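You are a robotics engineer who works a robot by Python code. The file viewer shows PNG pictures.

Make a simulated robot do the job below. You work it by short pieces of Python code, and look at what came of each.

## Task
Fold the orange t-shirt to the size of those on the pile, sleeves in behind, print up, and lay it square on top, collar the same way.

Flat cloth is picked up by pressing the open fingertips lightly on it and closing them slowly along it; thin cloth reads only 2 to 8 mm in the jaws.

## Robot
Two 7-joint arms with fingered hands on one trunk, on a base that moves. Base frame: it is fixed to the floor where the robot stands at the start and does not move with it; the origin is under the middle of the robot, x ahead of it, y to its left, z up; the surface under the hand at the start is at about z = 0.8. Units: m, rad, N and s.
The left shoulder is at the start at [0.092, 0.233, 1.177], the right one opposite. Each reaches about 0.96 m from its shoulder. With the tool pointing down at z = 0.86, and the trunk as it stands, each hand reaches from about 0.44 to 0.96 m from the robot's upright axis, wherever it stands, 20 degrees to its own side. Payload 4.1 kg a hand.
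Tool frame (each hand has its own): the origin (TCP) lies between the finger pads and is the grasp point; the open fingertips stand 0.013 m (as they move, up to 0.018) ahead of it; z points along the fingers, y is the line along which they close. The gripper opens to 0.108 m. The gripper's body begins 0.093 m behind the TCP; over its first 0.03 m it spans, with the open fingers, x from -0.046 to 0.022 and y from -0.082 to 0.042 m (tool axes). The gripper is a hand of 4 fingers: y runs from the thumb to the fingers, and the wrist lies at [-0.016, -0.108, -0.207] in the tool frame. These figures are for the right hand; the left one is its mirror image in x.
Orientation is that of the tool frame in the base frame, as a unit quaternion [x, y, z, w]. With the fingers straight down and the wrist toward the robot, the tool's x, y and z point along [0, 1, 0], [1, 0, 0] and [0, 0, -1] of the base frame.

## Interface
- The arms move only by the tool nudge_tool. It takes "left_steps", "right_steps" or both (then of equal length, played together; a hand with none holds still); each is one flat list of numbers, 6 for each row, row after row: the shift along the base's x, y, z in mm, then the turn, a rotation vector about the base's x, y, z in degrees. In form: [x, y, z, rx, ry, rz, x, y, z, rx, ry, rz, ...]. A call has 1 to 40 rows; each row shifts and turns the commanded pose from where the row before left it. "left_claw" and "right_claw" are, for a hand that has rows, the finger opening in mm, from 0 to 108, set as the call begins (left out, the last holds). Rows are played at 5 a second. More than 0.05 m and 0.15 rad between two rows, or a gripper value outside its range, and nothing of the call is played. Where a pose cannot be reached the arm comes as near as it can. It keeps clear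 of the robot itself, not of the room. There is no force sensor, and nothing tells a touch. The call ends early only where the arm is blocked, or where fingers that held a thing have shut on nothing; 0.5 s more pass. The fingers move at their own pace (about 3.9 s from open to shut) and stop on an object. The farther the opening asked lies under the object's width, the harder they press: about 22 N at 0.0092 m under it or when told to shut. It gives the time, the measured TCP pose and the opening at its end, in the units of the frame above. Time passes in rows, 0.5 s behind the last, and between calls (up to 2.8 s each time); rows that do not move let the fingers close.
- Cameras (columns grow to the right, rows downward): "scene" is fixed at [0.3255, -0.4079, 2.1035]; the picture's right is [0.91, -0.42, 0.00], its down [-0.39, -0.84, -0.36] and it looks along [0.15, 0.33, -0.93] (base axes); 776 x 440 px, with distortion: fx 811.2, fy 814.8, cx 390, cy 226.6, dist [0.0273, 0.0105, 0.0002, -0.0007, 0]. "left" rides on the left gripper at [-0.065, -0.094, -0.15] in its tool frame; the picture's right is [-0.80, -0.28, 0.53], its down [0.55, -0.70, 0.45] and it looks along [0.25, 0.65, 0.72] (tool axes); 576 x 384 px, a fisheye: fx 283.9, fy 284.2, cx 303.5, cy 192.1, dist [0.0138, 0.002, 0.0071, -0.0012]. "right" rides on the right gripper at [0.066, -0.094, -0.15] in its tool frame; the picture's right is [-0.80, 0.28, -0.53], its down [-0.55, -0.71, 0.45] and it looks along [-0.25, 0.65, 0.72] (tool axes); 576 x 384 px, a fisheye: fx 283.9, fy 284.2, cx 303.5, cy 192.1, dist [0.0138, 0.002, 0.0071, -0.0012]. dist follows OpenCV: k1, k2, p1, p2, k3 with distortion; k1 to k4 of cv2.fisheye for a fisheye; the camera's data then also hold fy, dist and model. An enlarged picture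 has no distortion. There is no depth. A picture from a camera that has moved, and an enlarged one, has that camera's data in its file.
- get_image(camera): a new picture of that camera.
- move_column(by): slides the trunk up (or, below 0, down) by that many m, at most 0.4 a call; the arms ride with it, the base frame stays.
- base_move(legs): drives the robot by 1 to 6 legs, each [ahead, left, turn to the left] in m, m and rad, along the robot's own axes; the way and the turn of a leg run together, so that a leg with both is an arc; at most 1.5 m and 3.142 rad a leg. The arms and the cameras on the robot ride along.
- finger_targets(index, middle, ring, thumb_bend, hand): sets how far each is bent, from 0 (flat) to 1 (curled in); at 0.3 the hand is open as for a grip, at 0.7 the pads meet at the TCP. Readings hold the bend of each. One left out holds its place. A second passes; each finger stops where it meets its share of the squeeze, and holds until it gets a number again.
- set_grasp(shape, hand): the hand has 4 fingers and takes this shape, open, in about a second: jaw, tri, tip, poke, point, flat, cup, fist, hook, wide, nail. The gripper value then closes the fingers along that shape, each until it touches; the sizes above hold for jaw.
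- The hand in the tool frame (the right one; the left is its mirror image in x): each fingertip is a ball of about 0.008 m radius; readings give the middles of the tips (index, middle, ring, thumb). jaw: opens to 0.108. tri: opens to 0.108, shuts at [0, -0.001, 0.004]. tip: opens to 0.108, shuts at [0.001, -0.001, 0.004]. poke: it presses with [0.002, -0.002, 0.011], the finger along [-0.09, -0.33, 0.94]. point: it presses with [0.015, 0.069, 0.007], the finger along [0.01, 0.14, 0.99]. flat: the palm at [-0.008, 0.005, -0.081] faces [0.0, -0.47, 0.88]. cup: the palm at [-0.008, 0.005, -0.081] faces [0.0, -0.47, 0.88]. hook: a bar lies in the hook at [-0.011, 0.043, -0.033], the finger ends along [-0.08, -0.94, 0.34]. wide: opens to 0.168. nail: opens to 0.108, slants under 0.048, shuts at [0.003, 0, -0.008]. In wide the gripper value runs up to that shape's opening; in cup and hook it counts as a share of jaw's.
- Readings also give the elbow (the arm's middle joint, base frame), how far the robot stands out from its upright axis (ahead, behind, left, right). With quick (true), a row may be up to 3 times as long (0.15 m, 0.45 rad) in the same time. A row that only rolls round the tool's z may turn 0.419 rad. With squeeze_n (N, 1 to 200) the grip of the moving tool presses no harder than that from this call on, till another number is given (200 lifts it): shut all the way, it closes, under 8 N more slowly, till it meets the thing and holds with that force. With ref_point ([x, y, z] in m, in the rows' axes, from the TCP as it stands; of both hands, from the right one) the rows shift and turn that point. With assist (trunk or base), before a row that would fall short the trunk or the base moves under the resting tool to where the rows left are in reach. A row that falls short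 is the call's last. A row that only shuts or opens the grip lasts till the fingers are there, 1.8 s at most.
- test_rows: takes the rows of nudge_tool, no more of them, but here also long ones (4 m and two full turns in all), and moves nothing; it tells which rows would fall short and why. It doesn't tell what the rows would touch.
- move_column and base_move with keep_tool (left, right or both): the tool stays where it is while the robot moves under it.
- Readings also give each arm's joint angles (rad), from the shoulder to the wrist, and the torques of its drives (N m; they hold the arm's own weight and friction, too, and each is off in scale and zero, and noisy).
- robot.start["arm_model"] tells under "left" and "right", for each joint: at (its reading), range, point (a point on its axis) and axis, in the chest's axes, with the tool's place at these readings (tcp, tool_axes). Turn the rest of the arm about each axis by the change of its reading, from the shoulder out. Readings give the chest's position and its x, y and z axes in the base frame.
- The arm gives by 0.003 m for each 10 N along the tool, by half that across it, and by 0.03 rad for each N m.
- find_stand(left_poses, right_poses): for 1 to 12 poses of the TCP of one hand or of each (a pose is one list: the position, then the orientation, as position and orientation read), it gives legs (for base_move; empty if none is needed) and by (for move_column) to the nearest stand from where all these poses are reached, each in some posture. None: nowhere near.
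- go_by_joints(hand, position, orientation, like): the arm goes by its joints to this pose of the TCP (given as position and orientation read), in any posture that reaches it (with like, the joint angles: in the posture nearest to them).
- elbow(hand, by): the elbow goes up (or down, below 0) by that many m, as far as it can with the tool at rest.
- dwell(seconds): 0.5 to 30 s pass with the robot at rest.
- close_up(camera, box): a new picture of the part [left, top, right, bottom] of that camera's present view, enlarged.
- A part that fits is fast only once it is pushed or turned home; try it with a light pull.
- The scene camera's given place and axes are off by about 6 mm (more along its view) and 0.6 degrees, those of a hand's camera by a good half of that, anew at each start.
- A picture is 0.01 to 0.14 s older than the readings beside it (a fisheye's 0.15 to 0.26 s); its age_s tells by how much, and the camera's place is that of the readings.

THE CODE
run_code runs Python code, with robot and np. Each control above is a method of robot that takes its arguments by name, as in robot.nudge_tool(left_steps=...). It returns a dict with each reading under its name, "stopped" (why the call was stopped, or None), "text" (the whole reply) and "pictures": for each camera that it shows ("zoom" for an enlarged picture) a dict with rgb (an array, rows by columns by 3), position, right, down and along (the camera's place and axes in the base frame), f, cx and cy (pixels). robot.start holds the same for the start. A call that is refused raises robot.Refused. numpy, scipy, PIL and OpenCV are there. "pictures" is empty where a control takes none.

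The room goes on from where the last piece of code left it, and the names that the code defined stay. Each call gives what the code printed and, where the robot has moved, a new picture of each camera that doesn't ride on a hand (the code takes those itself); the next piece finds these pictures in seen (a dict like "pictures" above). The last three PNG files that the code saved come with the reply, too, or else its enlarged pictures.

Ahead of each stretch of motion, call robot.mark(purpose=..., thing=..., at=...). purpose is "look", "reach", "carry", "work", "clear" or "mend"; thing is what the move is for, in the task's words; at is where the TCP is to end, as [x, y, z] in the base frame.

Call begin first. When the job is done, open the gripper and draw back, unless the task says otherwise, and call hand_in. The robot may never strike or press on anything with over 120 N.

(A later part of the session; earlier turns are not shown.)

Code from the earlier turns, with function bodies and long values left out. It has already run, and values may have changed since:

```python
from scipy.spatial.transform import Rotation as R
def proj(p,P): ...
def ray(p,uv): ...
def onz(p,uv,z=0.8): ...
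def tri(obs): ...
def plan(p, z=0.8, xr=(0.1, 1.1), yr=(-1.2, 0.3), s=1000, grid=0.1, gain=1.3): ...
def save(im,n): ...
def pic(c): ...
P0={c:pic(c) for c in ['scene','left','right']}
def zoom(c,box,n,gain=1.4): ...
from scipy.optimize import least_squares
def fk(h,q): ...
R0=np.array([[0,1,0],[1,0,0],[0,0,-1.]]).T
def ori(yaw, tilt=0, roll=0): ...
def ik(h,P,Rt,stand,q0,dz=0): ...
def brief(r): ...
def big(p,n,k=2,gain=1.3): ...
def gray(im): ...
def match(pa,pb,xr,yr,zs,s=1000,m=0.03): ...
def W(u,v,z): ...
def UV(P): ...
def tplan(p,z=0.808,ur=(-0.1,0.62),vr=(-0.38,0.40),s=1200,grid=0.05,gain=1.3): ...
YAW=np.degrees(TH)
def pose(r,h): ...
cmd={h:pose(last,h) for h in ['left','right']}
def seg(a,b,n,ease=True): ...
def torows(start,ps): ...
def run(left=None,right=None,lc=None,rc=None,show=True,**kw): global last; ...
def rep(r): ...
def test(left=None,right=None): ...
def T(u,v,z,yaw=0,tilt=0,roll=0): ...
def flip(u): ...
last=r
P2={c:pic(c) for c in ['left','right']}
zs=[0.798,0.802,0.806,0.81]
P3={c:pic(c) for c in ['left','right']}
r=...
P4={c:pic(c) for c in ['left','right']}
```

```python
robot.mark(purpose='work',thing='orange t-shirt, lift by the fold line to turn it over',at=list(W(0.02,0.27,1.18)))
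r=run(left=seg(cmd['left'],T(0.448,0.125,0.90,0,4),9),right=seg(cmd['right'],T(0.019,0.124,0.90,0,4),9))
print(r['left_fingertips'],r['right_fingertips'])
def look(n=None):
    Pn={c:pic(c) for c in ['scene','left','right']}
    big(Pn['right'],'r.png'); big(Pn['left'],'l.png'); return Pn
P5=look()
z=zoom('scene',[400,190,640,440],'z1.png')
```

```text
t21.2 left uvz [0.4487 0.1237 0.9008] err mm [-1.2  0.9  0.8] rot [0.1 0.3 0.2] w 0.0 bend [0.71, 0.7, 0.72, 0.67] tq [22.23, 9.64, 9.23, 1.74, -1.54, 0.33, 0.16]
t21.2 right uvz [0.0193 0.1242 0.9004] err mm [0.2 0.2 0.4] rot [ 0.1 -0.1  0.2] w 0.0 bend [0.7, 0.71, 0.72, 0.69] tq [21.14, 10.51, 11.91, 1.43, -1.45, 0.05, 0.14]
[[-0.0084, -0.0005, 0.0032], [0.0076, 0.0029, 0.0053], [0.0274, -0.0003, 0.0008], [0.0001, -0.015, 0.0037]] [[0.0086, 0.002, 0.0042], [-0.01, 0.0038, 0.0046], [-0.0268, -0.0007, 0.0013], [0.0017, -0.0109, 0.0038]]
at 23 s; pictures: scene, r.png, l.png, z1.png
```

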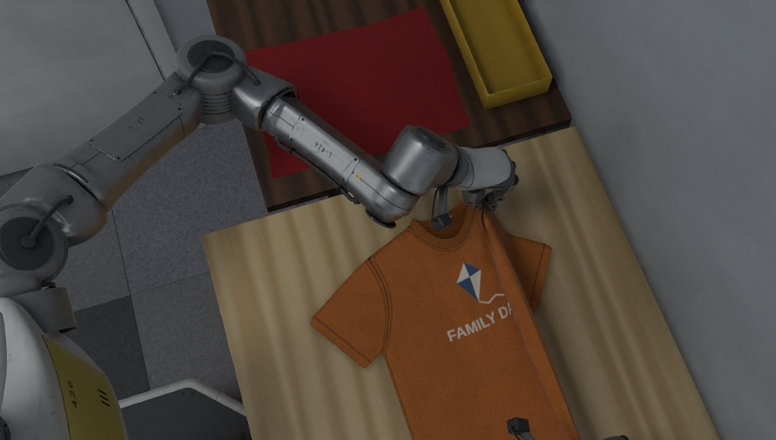

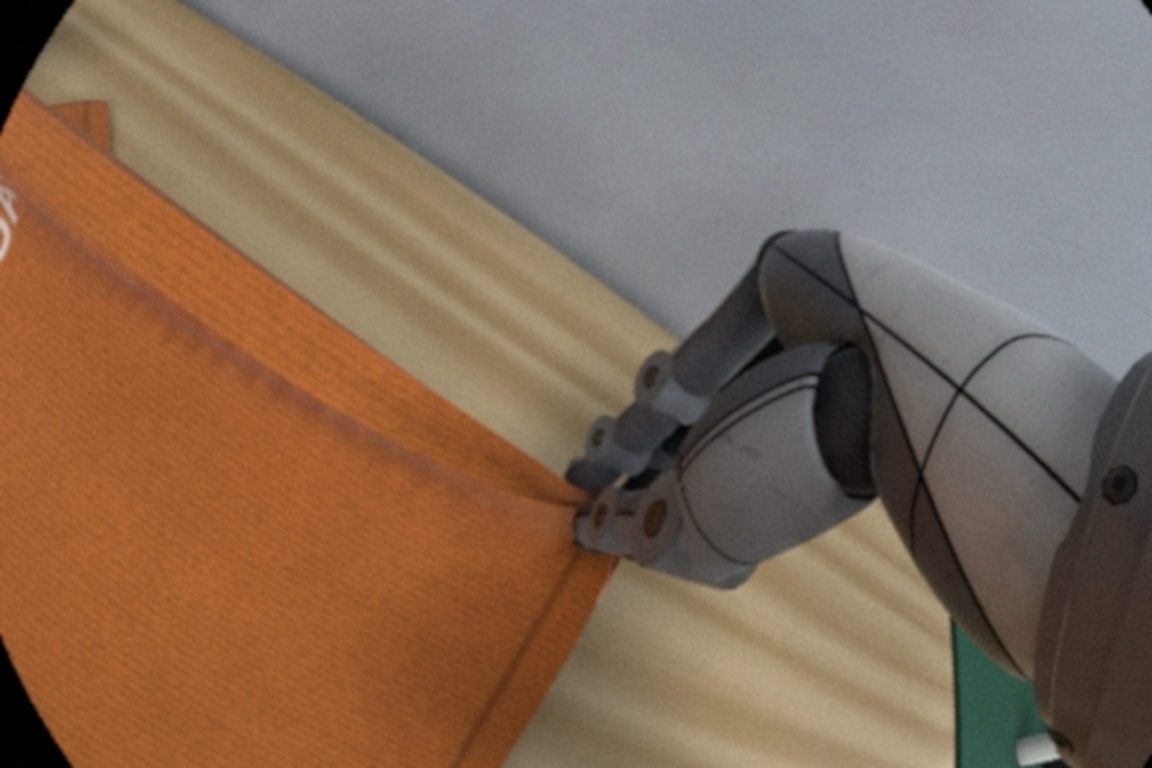

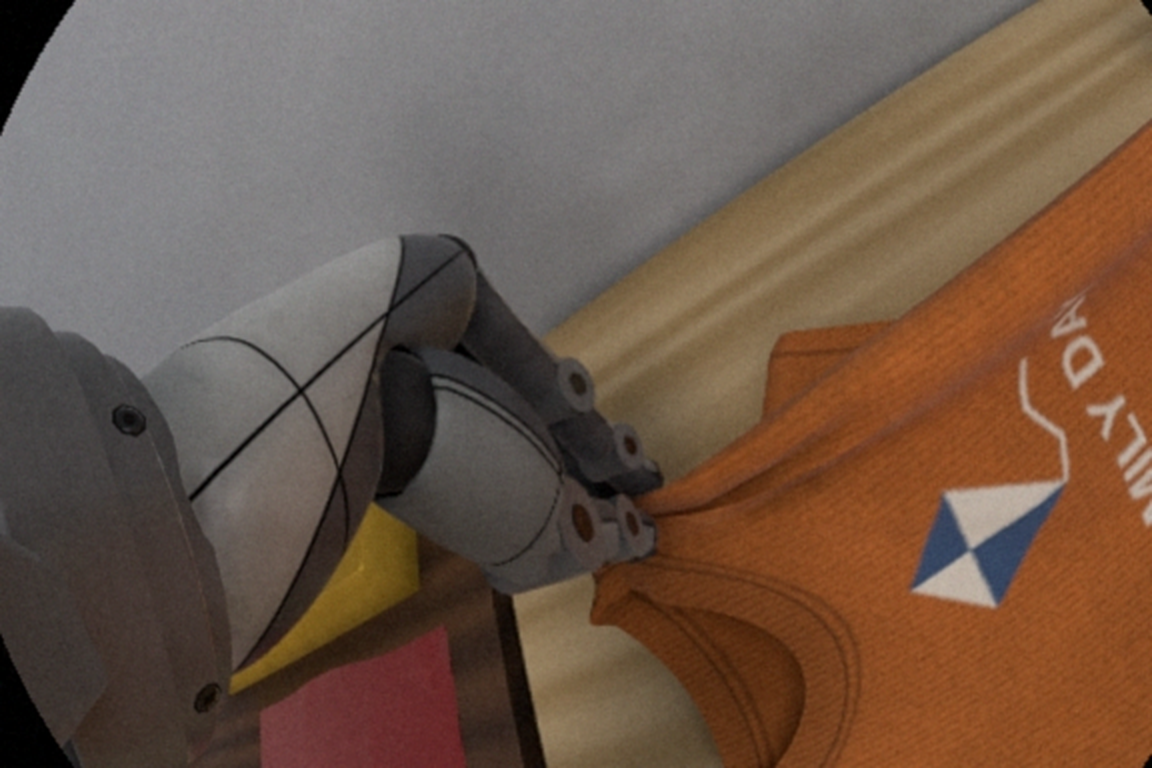

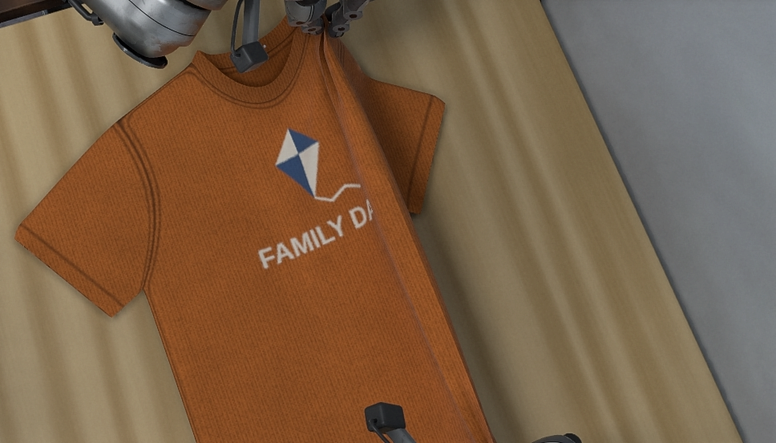

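```python
r=run(left=seg(cmd['left'],T(0.4485,0.255,1.19,0,12),16),right=seg(cmd['right'],T(0.0185,0.254,1.19,0,12),16))
print(r['left_fingertips'],r['right_fingertips'])
P6=look()
z=zoom('scene',[440,120,740,440],'z1.png')
```

```text
t30.4 left uvz [0.4491 0.2533 1.1915] err mm [-1.6  0.8  1.5] rot [ 0.1 -0.   0.1] w 0.0 bend [0.71, 0.7, 0.72, 0.67] tq [26.87, 9.43, 7.63, -0.36, -1.32, 0.69, 0.0]
t30.4 right uvz [0.0176 0.2539 1.19  ] err mm [-0.2 -0.9  0. ] rot [ 0.1 -0.2 -0.3] w 0.0 bend [0.7, 0.71, 0.72, 0.69] tq [26.61, 10.01, 10.5, -0.05, -1.23, 0.42, 0.12]
[[-0.0096, 0.0, 0.0042], [0.0068, 0.0047, 0.0062], [0.0274, -0.0003, 0.0008], [0.0001, -0.015, 0.0037]] [[0.0086, 0.002, 0.0042], [-0.01, 0.0038, 0.0046], [-0.0268, -0.0007, 0.0013], [0.0017, -0.0109, 0.0038]]
at 32 s; pictures: scene, r.png, l.png, z1.png
```

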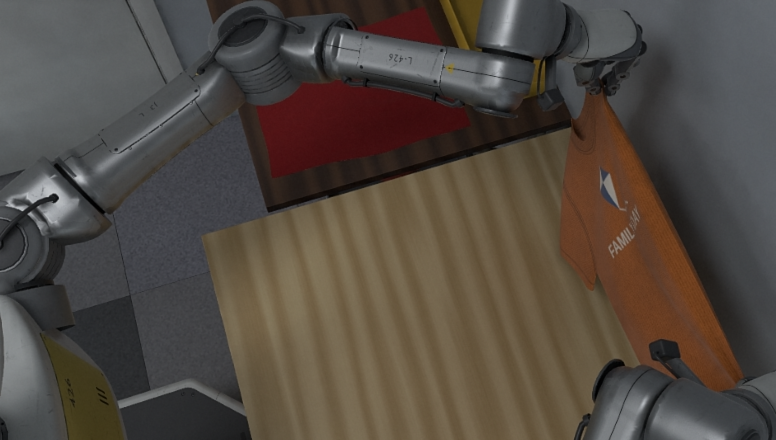

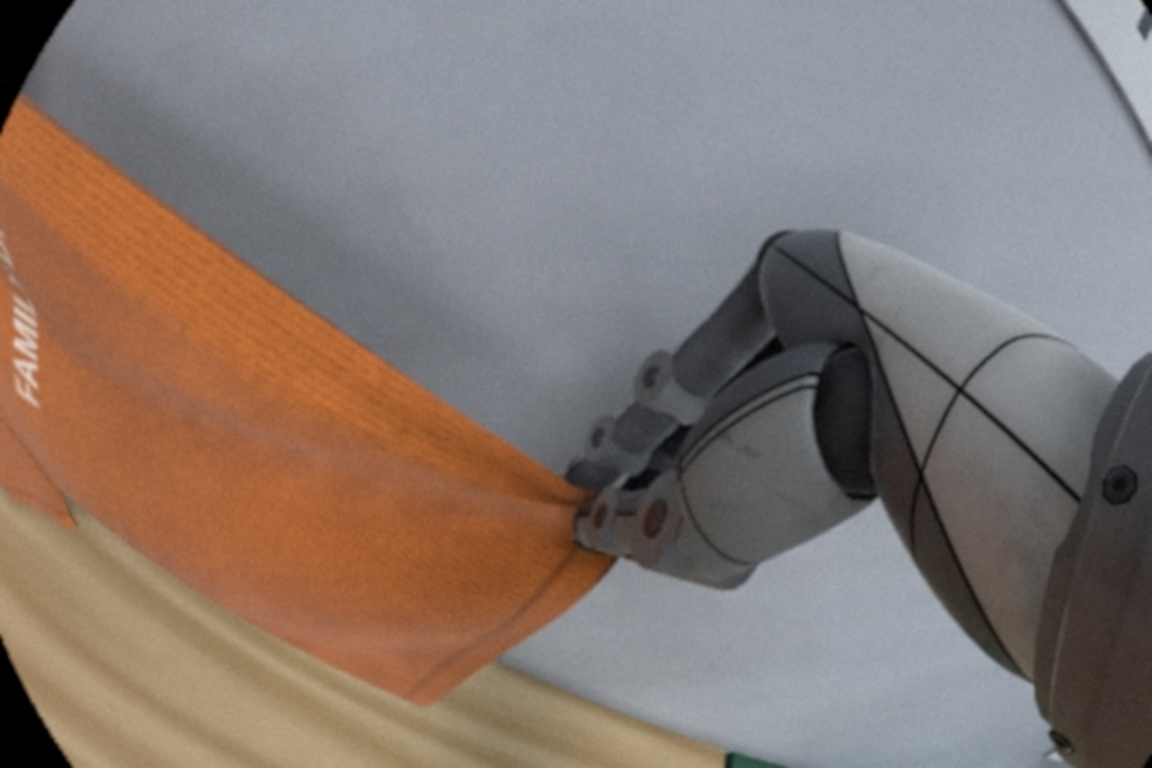

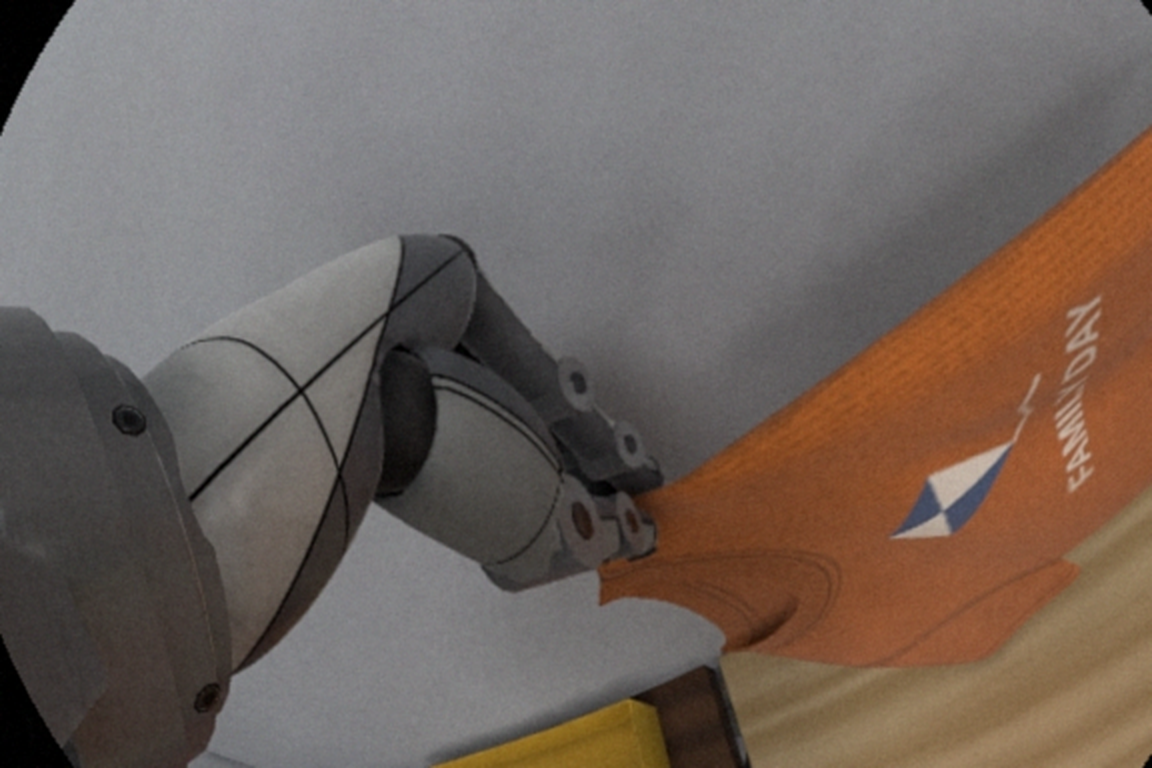

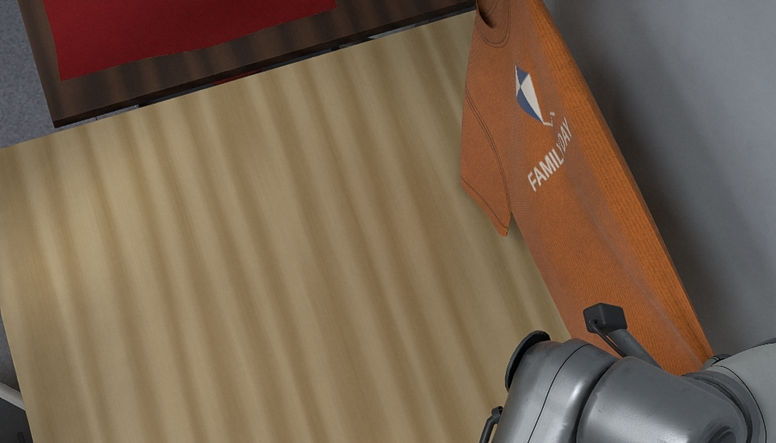

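```python
# rotation-only correction of the scene camera from landmarks measured by the hand cameras
LM=[((426,278),W(0.383,0.002,0.803)),((440,316),W(0.313,0.002,0.803)),((582.5,233.5),W(0.372,0.282,0.805)),((575,127),W(0.575,0.352,0.80)),((549,297.5),W(0.291,0.184,0.803))]
def rot_cam(p,rv):
    q=dict(p); M=R.from_rotvec(rv).as_matrix()
    for k in('right','down','along'): q[k]=M@p[k]
    return q
s=least_squares(lambda rv:np.r_[np.concatenate([proj(rot_cam(P0['scene'],rv),X)-np.array(uv) for uv,X in LM]),rv*100],np.zeros(3)); RV=s.x; print(np.degrees(RV),s.fun.round(1))
def SC(p): return rot_cam(p,RV)
for n,obs in {'cuff bottom':[(SC(P6['scene']),(595,289)),(P6['left'],(538,285)),(P6['right'],(37,263))],'sleeve tip':[(SC(P6['scene']),(560.5,252)),(P6['left'],(492,330))],'kite top':[(SC(P6['scene']),(600,167)),(P6['left'],(446,269))],'F':[(SC(P6['scene']),(611,255)),(P6['left'],(536,245)),(P6['right'],(15,203))]}.items():
    X,e=tri(obs); print(n,UV(X).round(3),e)
```

```text
[ 0.40905155 -0.45882502  0.20707823] [ 0.8 -0.2  0.5  0.4  0.7  2.  -0.6 -0.9 -1.3 -1.5  0.7 -0.8  0.4]
cuff bottom [0.263 0.232 0.88 ] [array([-3.1,  0.1]), array([ 0.6, -0.8]), array([ 1.7, -1.9])]
sleeve tip [0.352 0.226 0.823] [array([-0.7,  0. ]), array([-0.1, -0.7])]
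kite top [0.376 0.24  1.091] [array([ 0.4, -0.2]), array([0.4, 0.6])]
F [0.275 0.234 1.015] [array([ 0.8, -2.5]), array([2.7, 2.3]), array([2.1, 0.3])]
at 32 s; pictures: none, as the robot has not moved
```

```python
from scipy.interpolate import PchipInterpolator
def curve(keys,n,ease=True):
    # keys: rows of (u,v,z,yaw,tilt,roll); returns n poses after the first key
    K=np.array([list(k)+[0]*(6-len(k)) for k in keys],float)
    d=np.r_[0,np.cumsum(np.linalg.norm(np.diff(K[:,:3],axis=0),axis=1)+0.001*np.linalg.norm(np.diff(K[:,3:],axis=0),axis=1)+1e-6)]
    f=PchipInterpolator(d/d[-1],K); s=np.arange(1,n+1)/n
    if ease: s=0.5*s+0.25*(1-np.cos(np.pi*s))
    return [T(*f(min(t,1))) for t in s]
def both(keys,uL,uR,n,**kw):
    return dict(left=curve([(k[0]+uL,)+tuple(k[1:]) for k in keys],n,**kw),right=curve([(k[0]+uR,)+tuple(k[1:]) for k in keys],n,**kw))
k1=[(0,0.255,1.19,0,12),(0.018,0.272,1.188,0,12),(0.025,0.255,1.175,0,12),(0.025,0.205,1.14,0,13),(0.025,0.12,1.06,0,15)]
k2=[k1[-1],(0.025,0.0,0.945,0,20),(0.025,-0.09,0.862,0,24),(0.025,-0.135,0.828,0,25)]
a=both(k1,0.4485,0.0185,15); b=both(k2,0.4485,0.0185,18)
test(left=a['left']+b['left'],right=a['right']+b['right'])
robot.mark(purpose='work',thing='orange t-shirt, lay it print down with the first side folded in',at=list(W(0.044,-0.135,0.828)))
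r=run(**a)
P7=look()
z=zoom('scene',[400,120,700,440],'z1.png')
```

```text
every row is in reach
left fingertips at the last pose, as now bent (base frame): [[0.44, 0.049, 0.826], [0.447, 0.066, 0.826], [0.443, 0.086, 0.829], [0.428, 0.061, 0.819]]
right fingertips at the last pose, as now bent (base frame): [[0.394, -0.36, 0.826], [0.393, -0.379, 0.825], [0.387, -0.395, 0.827], [0.382, -0.366, 0.82]]
t39.3 left uvz [0.474  0.1181 1.0614] err mm [-1.8  0.7  1.4] rot [-0.2  0.3  0.2] w 0.0 bend [0.71, 0.7, 0.72, 0.67] tq [20.33, 10.39, 9.84, -0.31, -1.49, 0.47, 0.13]
t39.3 right uvz [0.0433 0.12   1.0605] err mm [-0.1 -0.2  0.5] rot [ 0.   0.3 -0.1] w 0.0 bend [0.7, 0.71, 0.72, 0.69] tq [21.69, 10.33, 11.93, 0.1, -1.5, 0.05, 0.15]
at 41 s; pictures: scene, r.png, l.png, z1.png
```

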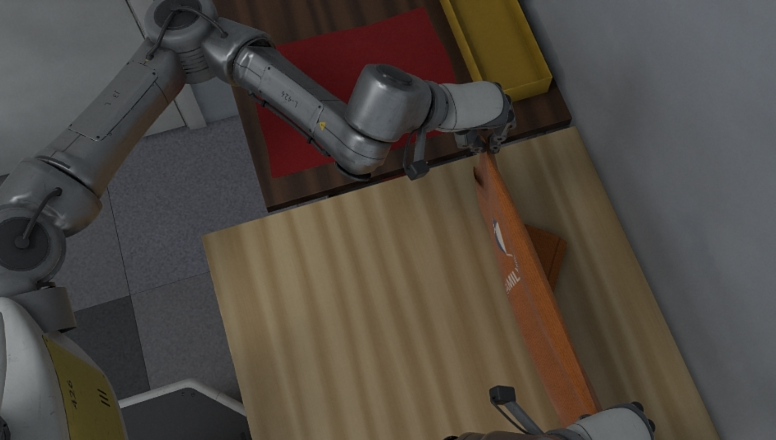

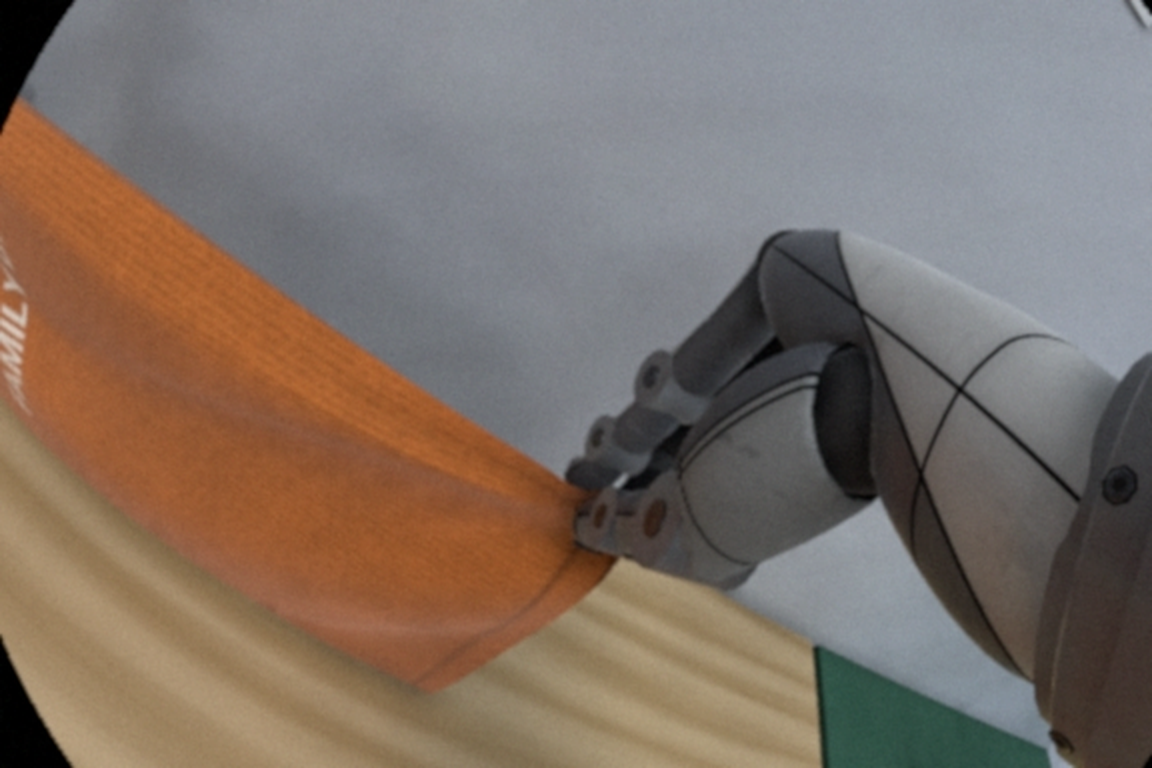

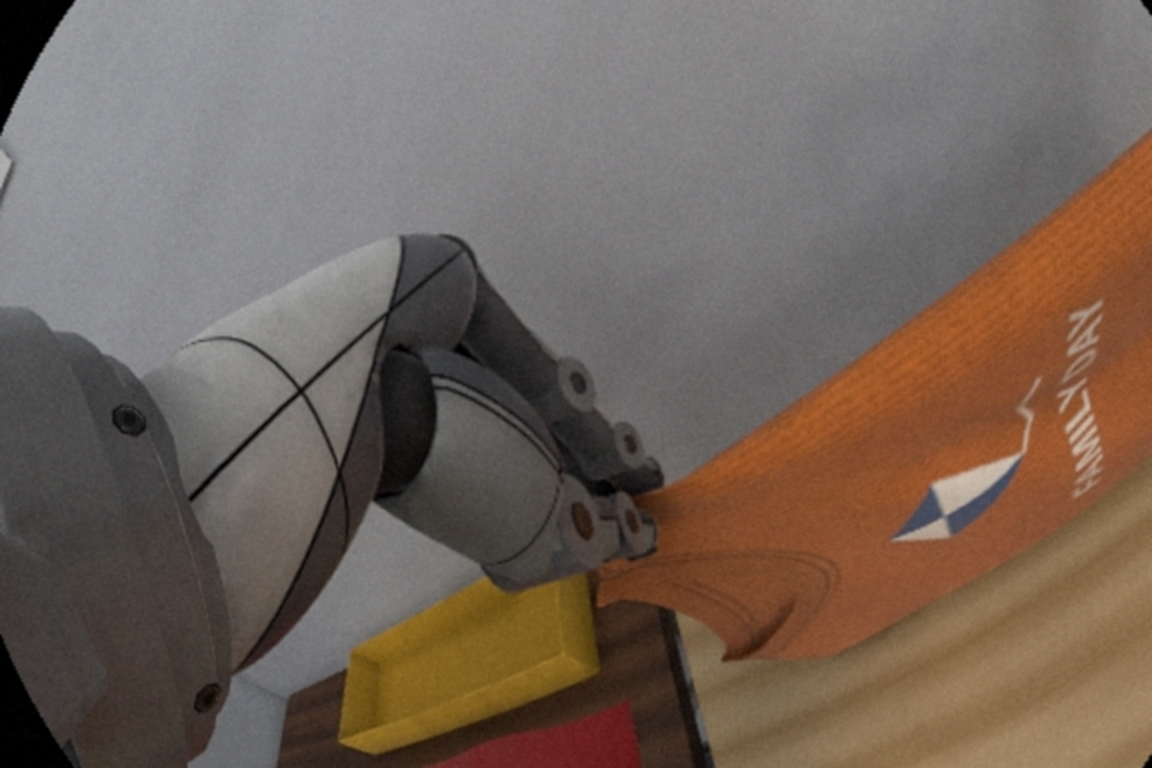

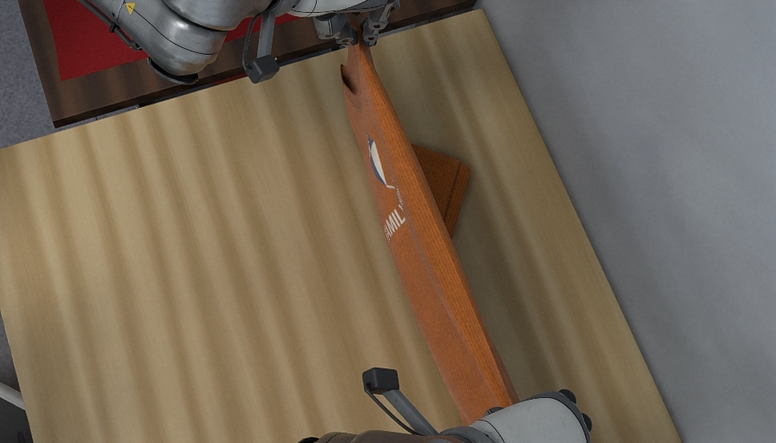

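```python
k2=[k1[-1],(0.025,0.07,1.025,0,17),(0.025,-0.01,0.945,0,20),(0.025,-0.09,0.862,0,24),(0.025,-0.13,0.828,0,25)]
b=both(k2,0.4485,0.0185,18)
r=run(**b)
P8=look()
save(tplan(SC(P8['scene']),0.806),'a.png')
```

```text
t48.0 left uvz [ 0.4735 -0.1328  0.8297] err mm [-2.8  0.3  1.7] rot [-0.1  0.3 -0. ] w 0.0 bend [0.7, 0.7, 0.72, 0.67] tq [9.33, 12.79, 5.63, 5.26, -1.36, 0.01, 0.19]
t48.0 right uvz [ 0.0433 -0.1308  0.8284] err mm [-0.9 -0.1  0.4] rot [-0.3 -0.  -0.1] w 0.0 bend [0.7, 0.71, 0.72, 0.69] tq [10.14, 10.36, 7.76, 5.0, -1.25, -0.15, 0.21]
at 49 s; pictures: scene, r.png, l.png, a.png
```

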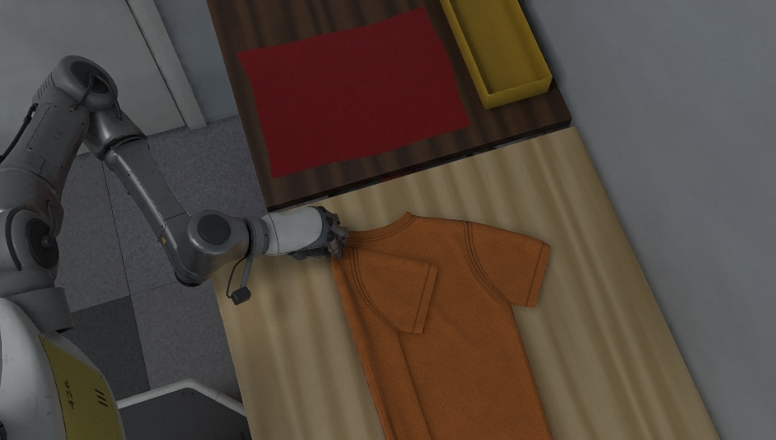

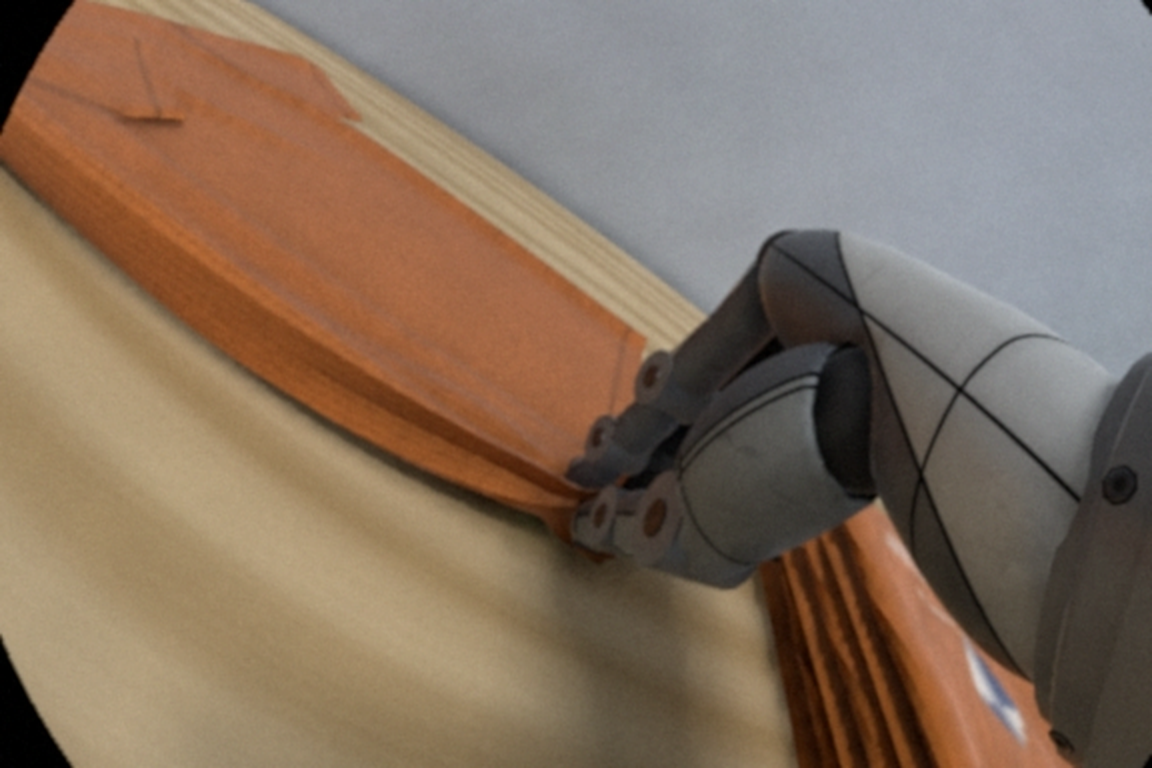

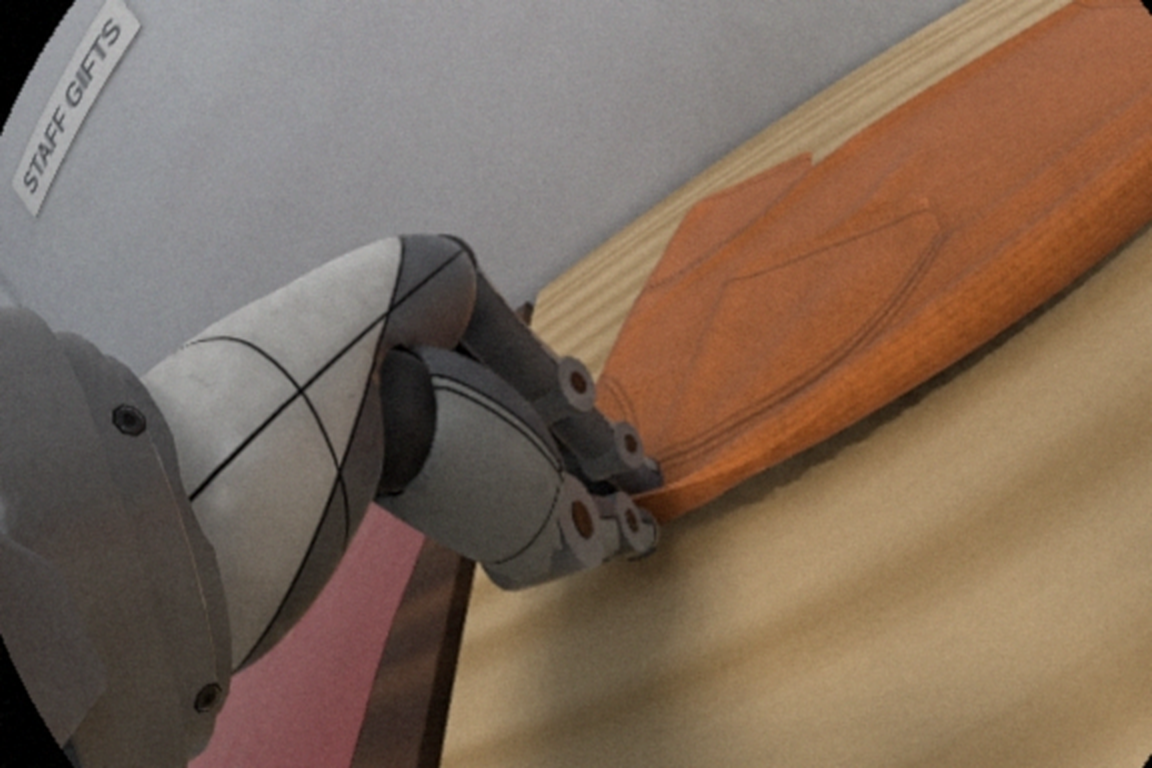

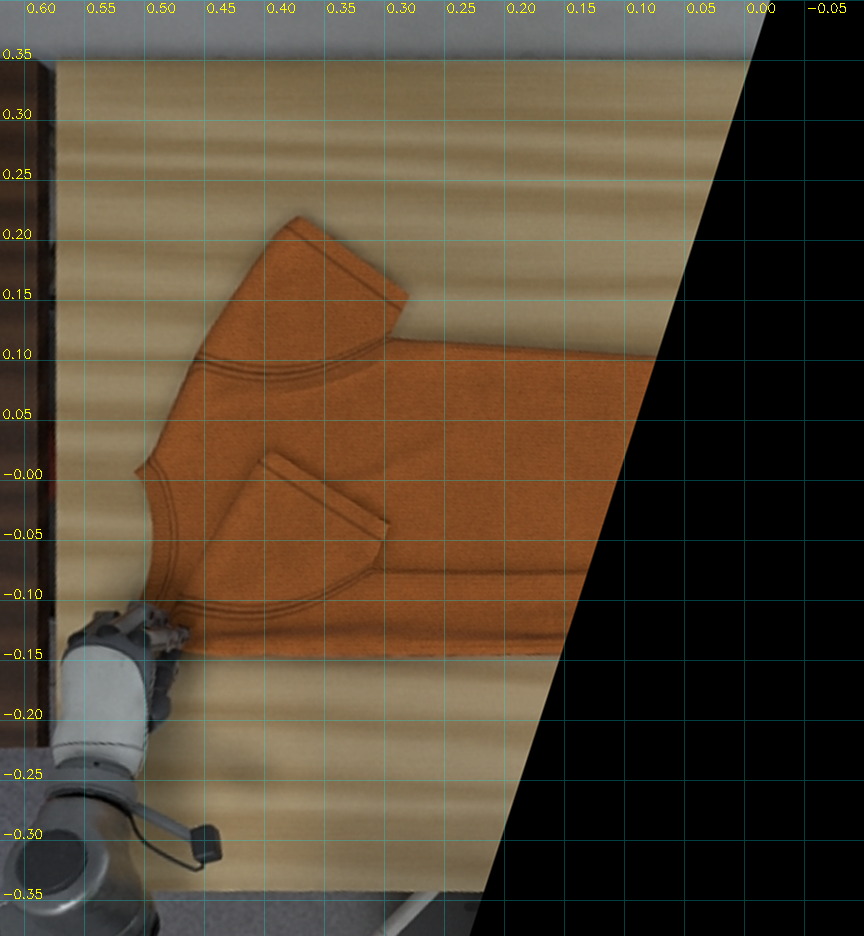

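```python
robot.mark(purpose='clear',thing='orange t-shirt, first side fold',at=list(W(0.044,-0.05,0.93)))
k=[(0.025,-0.13,0.828,0,25),(0.025,-0.133,0.827,0,25)]
r=run(**both(k,0.4485,0.0185,7),lc=44,rc=44)
k=[k[-1],(0.025,-0.146,0.85,0,24),(0.025,-0.14,0.89,0,20),(0.025,-0.09,0.925,0,12),(0.025,-0.02,0.93,0,6)]
r=run(**both(k,0.4485,0.0185,10))
P9=look()
save(np.hstack([tplan(SC(P9['scene']),0.806,(0.05,0.6),(-0.25,0.3),1400,0.025),tplan(P9['right'],0.806,(-0.05,0.35),(-0.25,0.3),1400,0.025)]),'a.png')
```

```text
t51.4 left uvz [ 0.4739 -0.1355  0.8283] err mm [-2.4  0.7  1.3] rot [-0.   0.4  0.1] w 0.043 bend [0.54, 0.54, 0.54, 0.54] tq [8.4, 12.07, 4.85, 5.51, -1.45, 0.08, 0.3]
t51.4 right uvz [ 0.0429 -0.1334  0.828 ] err mm [-0.5 -0.6  1. ] rot [-0.1  0.1 -0.1] w 0.0442 bend [0.53, 0.54, 0.54, 0.54] tq [9.82, 9.98, 7.38, 5.28, -1.34, -0.13, 0.16]
t52.4 left uvz [ 0.4739 -0.1455  0.8514] err mm [-124.5   15.4  -78.6] rot [ -2.3 -17.8   0. ] w 0.043 bend [0.54, 0.54, 0.54, 0.54] tq [7.84, 10.35, 4.08, 5.3, -1.62, 0.28, 0.17]
t52.4 right uvz [ 0.043  -0.1459  0.8552] err mm [-125.1   14.6  -74.8] rot [ -1.9 -17.5  -0.1] w 0.0442 bend [0.53, 0.54, 0.54, 0.54] tq [8.08, 8.66, 6.73, 5.23, -1.4, 0.07, 0.22]
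at 52 s; pictures: scene, r.png, l.png, a.png
```

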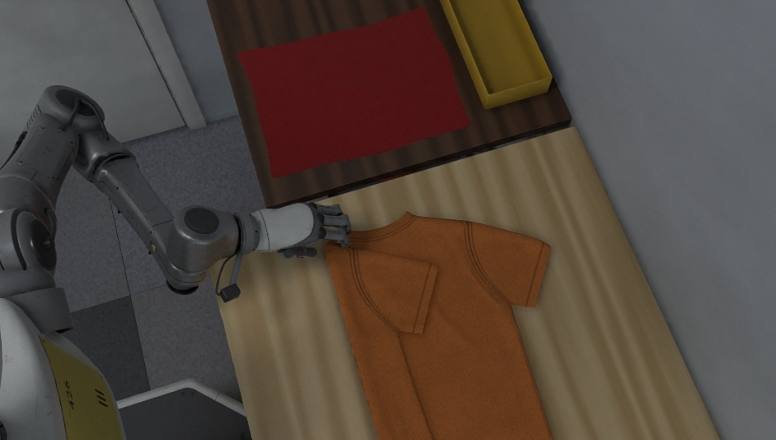

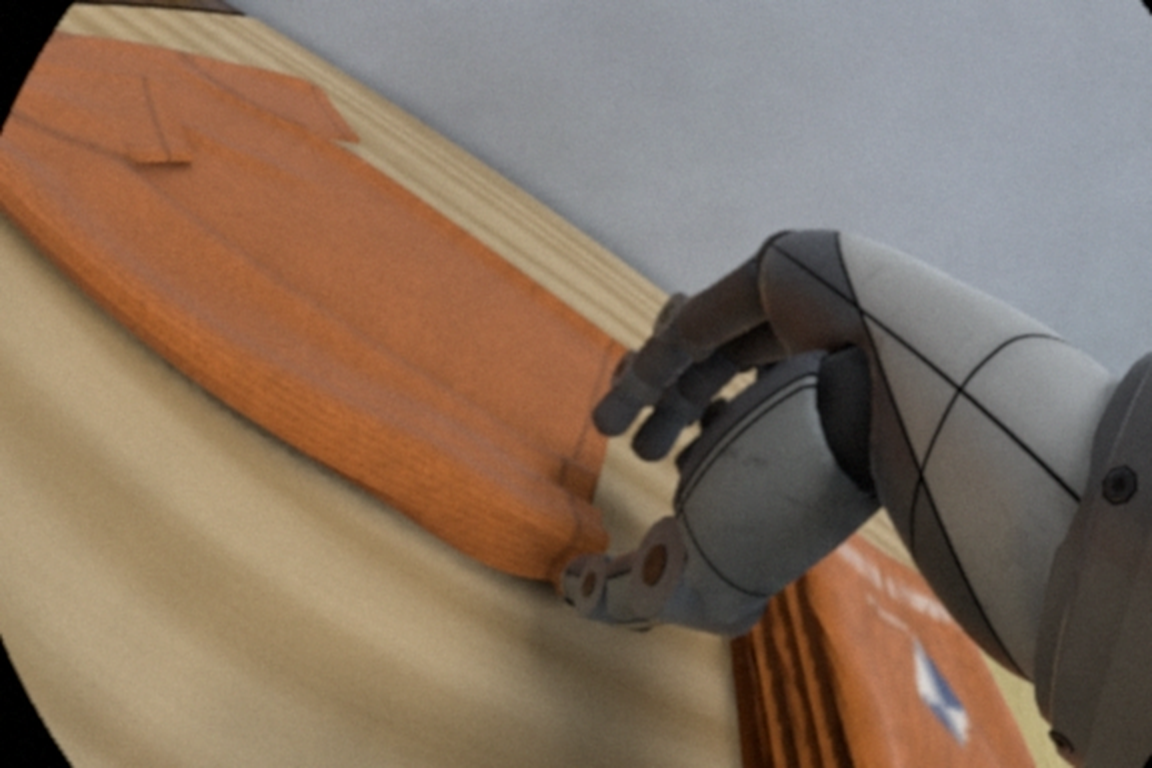

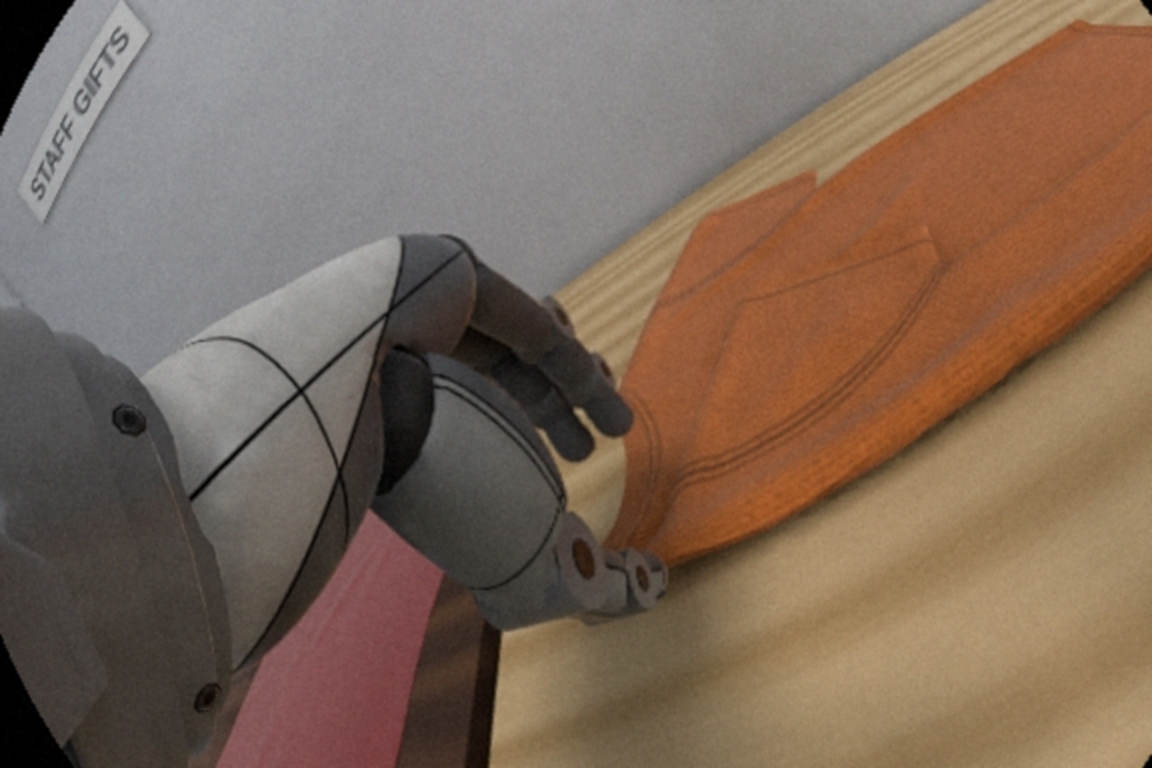

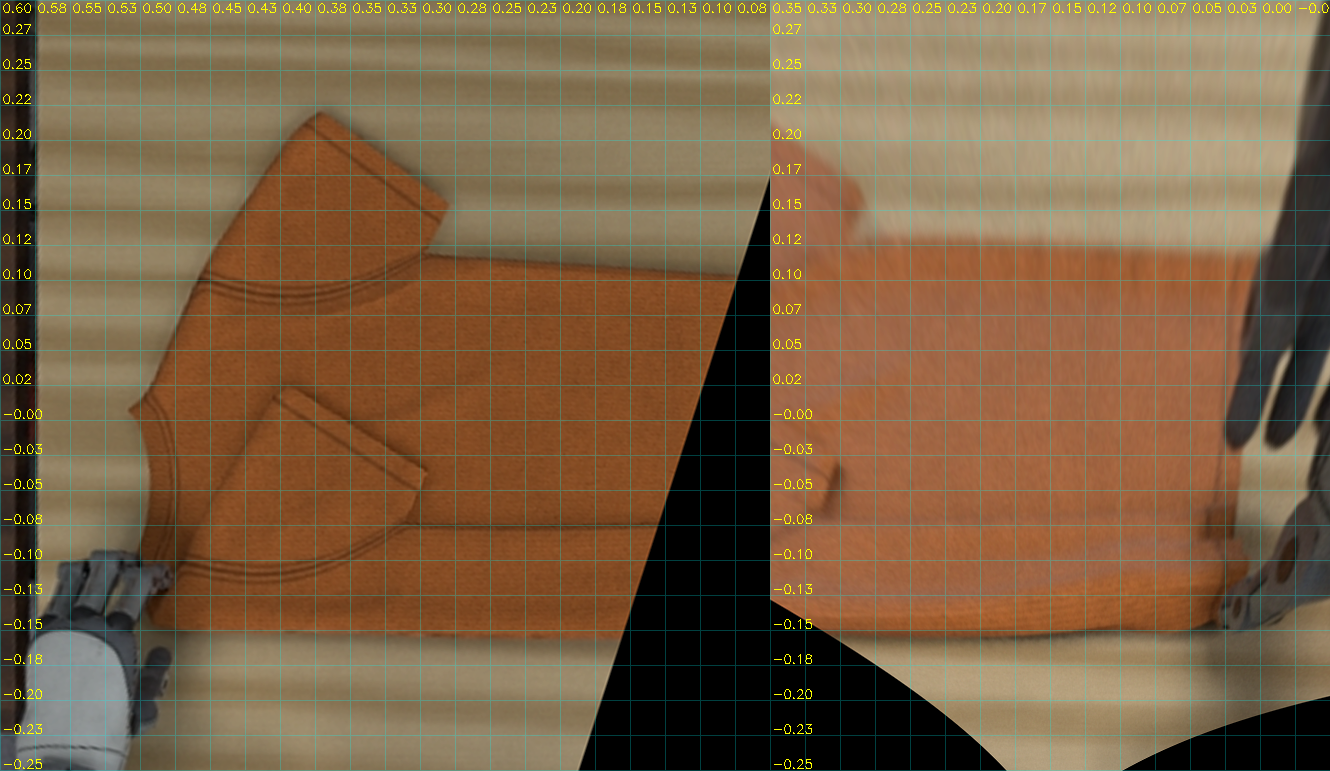

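```python
print(r['text'])
print([k for k in r])
```

```text
clock: 52.4
left_position: [0.4315, 0.0609, 0.8514]
left_orientation: [0.732, 0.649, 0.137, 0.156]
left_width: 0.043
left_shape: jaw
left_bend: [0.54, 0.54, 0.54, 0.54]
left_fingertips: [[-0.0078, 0.03, 0.0039], [0.0096, 0.0302, 0.0043], [0.0288, 0.0303, 0.0001], [0.0025, -0.0297, 0.0032]]
left_joint angles: [0.087, 1.0, -0.848, 2.512, -0.342, -1.297, 1.3]
left_joint torques: [7.84, 10.35, 4.08, 5.3, -1.62, 0.28, 0.17]
left_elbow: [0.117, 0.402, 0.935]
left hand out of reach, approached as far as the arm can: row 2 (row 2: joint 4 at its end (1 is at the shoulder); short by 0.005 m and 0.0 rad)
right_position: [0.3793, -0.3668, 0.8552]
right_orientation: [0.733, 0.648, 0.137, 0.152]
right_width: 0.0442
right_shape: jaw
right_bend: [0.53, 0.54, 0.54, 0.54]
right_fingertips: [[0.0091, 0.0294, 0.0039], [-0.0093, 0.03, 0.0043], [-0.0267, 0.0299, 0.0], [-0.0031, -0.0301, 0.003]]
right_joint angles: [0.295, 0.867, -1.079, 2.515, -0.391, -1.534, 1.335]
right_joint torques: [8.08, 8.66, 6.73, 5.23, -1.4, 0.07, 0.22]
right_elbow: [0.059, -0.654, 0.909]
left joints allow a turn about the tool's z of: [4.538, -1.396]
right joints allow a turn about the tool's z of: [1.222, 0.0]
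trunk travel left (down, up): [-0.666, 0.274]
robot x, y, heading: [-0.0682, -0.1316, -0.118]
stands out: [0.52, 0.29, 0.62, 0.58]
chest position: [-0.0647, -0.1279, 1.1589]
chest axes: [[0.9928, -0.1195, -0.0024], [0.1195, 0.9928, -0.0002], [0.0024, -0.0001, 1.0]]
['stopped', 'text', 'clock', 'left_position', 'left_orientation', 'left_width', 'left_shape', 'left_bend', 'left_fingertips', 'left_joint angles', 'left_joint torques', 'left_elbow', 'left hand out of reach, approached as far as the arm can', 'right_position', 'right_orientation', 'right_width', 'right_shape', 'right_bend', 'right_fingertips', 'right_joint angles', 'right_joint torques', 'right_elbow', "left joints allow a turn about the tool's z of", "right joints allow a turn about the tool's z of", 'trunk travel left (down, up)', 'robot x, y, heading', 'stands out', 'chest position', 'chest axes', 'pictures']
at 52 s; pictures: none, as the robot has not moved
```

```python
def run(left=None,right=None,lc=None,rc=None,show=True,**kw):
    global last
    a={}
    if left is not None: a['left_steps']=torows(cmd['left'],left)
    if right is not None: a['right_steps']=torows(cmd['right'],right)
    if lc is not None: a['left_claw']=lc
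    if rc is not None: a['right_claw']=rc
    r=robot.nudge_tool(**a,**kw); last=r
    odd=[k for k in r if 'out of reach' in k or 'short' in k or 'block' in k]
    bad=bool(odd) or r['stopped'] is not None
    for h,ps in(('left',left),('right',right)):
        if ps is not None: cmd[h]=pose(r,h) if bad else ps[-1]
    if show: rep(r)
    if bad: print(r['text']); raise RuntimeError('short')
    return r
for h in cmd: cmd[h]=pose(last,h)
def key(h):
    p,m=cmd[h]; u=UV(p); e=R.from_matrix(m@R0.T).as_euler('ZXY',degrees=True); return (u[0],u[1],u[2],e[0]-YAW,-e[2],e[1])
print(key('left'),key('right'))
a=dict(left=curve([key('left'),(0.473,-0.138,0.885,0,17),(0.45,-0.05,0.92,0,10),(0.39,0.12,0.91,0,3),(0.365,0.18,0.87,0,0)],14),
       right=curve([key('right'),(0.043,-0.138,0.889,0,17),(0.043,-0.07,0.92,0,10),(0.043,0.04,0.91,0,3),(0.043,0.09,0.87,0,0)],14))
test(**a)
robot.mark(purpose='reach',thing='orange t-shirt, far sleeve and hem corner',at=list(W(0.365,0.18,0.87)))
r=run(**a)
P10=look()
save(np.hstack([tplan(P10['left'],0.804,(0.2,0.55),(-0.05,0.3),2000,0.025),tplan(P10['right'],0.804,(-0.03,0.32),(-0.05,0.3),2000,0.025)]),'a.png')
```

```text
(np.float64(0.4738543337293449), np.float64(-0.14548103108625082), np.float64(0.8514), np.float64(-0.002179274185838409), np.float64(23.963710494082104), np.float64(-0.10999366506004332)) (np.float64(0.042980875598952396), np.float64(-0.1459204383653893), np.float64(0.8552), np.float64(-0.09800002701638721), np.float64(23.62577864392548), np.float64(0.22079552011031853))
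left hand would fall short: row 1, 2, 3 (row 1: joint 4 at its end (1 is at the shoulder); short by 0.016 m and 0.052 rad; another posture of the arm reaches the last pose; with assist the robot looks for a place from which the rows are in reach)
right hand would fall short: row 1 (row 1: joint 4 at its end (1 is at the shoulder); short by 0.009 m and 0.035 rad; another posture of the arm reaches the last pose; with assist the robot looks for a place from which the rows are in reach)
left fingertips at the last pose, as now bent (base frame): [[0.769, -0.098, 0.866], [0.772, -0.08, 0.866], [0.774, -0.062, 0.87], [0.711, -0.08, 0.867]]
right fingertips at the last pose, as now bent (base frame): [[0.644, -0.389, 0.865], [0.642, -0.408, 0.865], [0.64, -0.425, 0.869], [0.583, -0.394, 0.866]]
t53.3 left uvz [ 0.4741 -0.1451  0.8516] err mm [0. 0. 0.] rot [0. 0. 0.] w 0.043 bend [0.54, 0.54, 0.54, 0.54] tq [8.02, 11.05, 4.49, 6.89, -1.44, 0.29, 0.07]
t53.3 right uvz [ 0.0429 -0.1456  0.8574] err mm [0. 0. 0.] rot [0. 0. 0.] w 0.0442 bend [0.53, 0.54, 0.54, 0.54] tq [7.19, 6.88, 5.77, 5.72, -1.32, 0.3, 0.22]
clock: 53.3
left_position: [0.4319, 0.0611, 0.8516]
left_orientation: [0.732, 0.649, 0.138, 0.156]
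left_width: 0.043
left_shape: jaw
left_bend: [0.54, 0.54, 0.54, 0.54]
left_fingertips: [[-0.0078, 0.03, 0.0039], [0.0096, 0.0302, 0.0043], [0.0288, 0.0303, 0.0001], [0.0025, -0.0297, 0.0032]]
left_joint angles: [0.087, 0.998, -0.848, 2.51, -0.344, -1.297, 1.3]
left_joint torques: [8.02, 11.05, 4.49, 6.89, -1.44, 0.29, 0.07]
left_elbow: [0.117, 0.401, 0.935]
left hand out of reach, approached as far as the arm can: row 1 (row 1: joint 4 at its end (1 is at the shoulder); short by 0.016 m and 0.052 rad)
right_position: [0.3796, -0.3669, 0.8574]
right_orientation: [0.732, 0.651, 0.131, 0.15]
right_width: 0.0442
right_shape: jaw
right_bend: [0.53, 0.54, 0.54, 0.54]
right_fingertips: [[0.0091, 0.0294, 0.0039], [-0.0093, 0.03, 0.0043], [-0.0267, 0.0299, 0.0], [-0.0031, -0.0301, 0.003]]
right_joint angles: [0.148, 0.698, -0.881, 2.512, -0.384, -1.51, 1.082]
right_joint torques: [7.19, 6.88, 5.77, 5.72, -1.32, 0.3, 0.22]
right_elbow: [0.023, -0.607, 0.858]
right hand out of reach, approached as far as the arm can: row 1 (row 1: joint 4 at its end (1 is at the shoulder); short by 0.009 m and 0.035 rad)
left joints allow a turn about the tool's z of: [4.538, -1.396]
right joints allow a turn about the tool's z of: [1.222, 0.0]
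trunk travel left (down, up): [-0.666, 0.274]
robot x, y, heading: [-0.0682, -0.1317, -0.118]
stands out: [0.52, 0.29, 0.62, 0.54]
chest position: [-0.0649, -0.1279, 1.1594]
chest axes: [[0.9928, -0.1195, -0.0022], [0.1195, 0.9928, -0.0002], [0.0022, 0.0, 1.0]]
Traceback (most recent call last):
  File "code20", line 25, in <module>
    r=run(**a)
  File "code20", line 15, in run
    if bad: print(r['text']); raise RuntimeError('short')
                              ^^^^^^^^^^^^^^^^^^^^^^^^^^^
RuntimeError: short
at 53 s; pictures: scene
```

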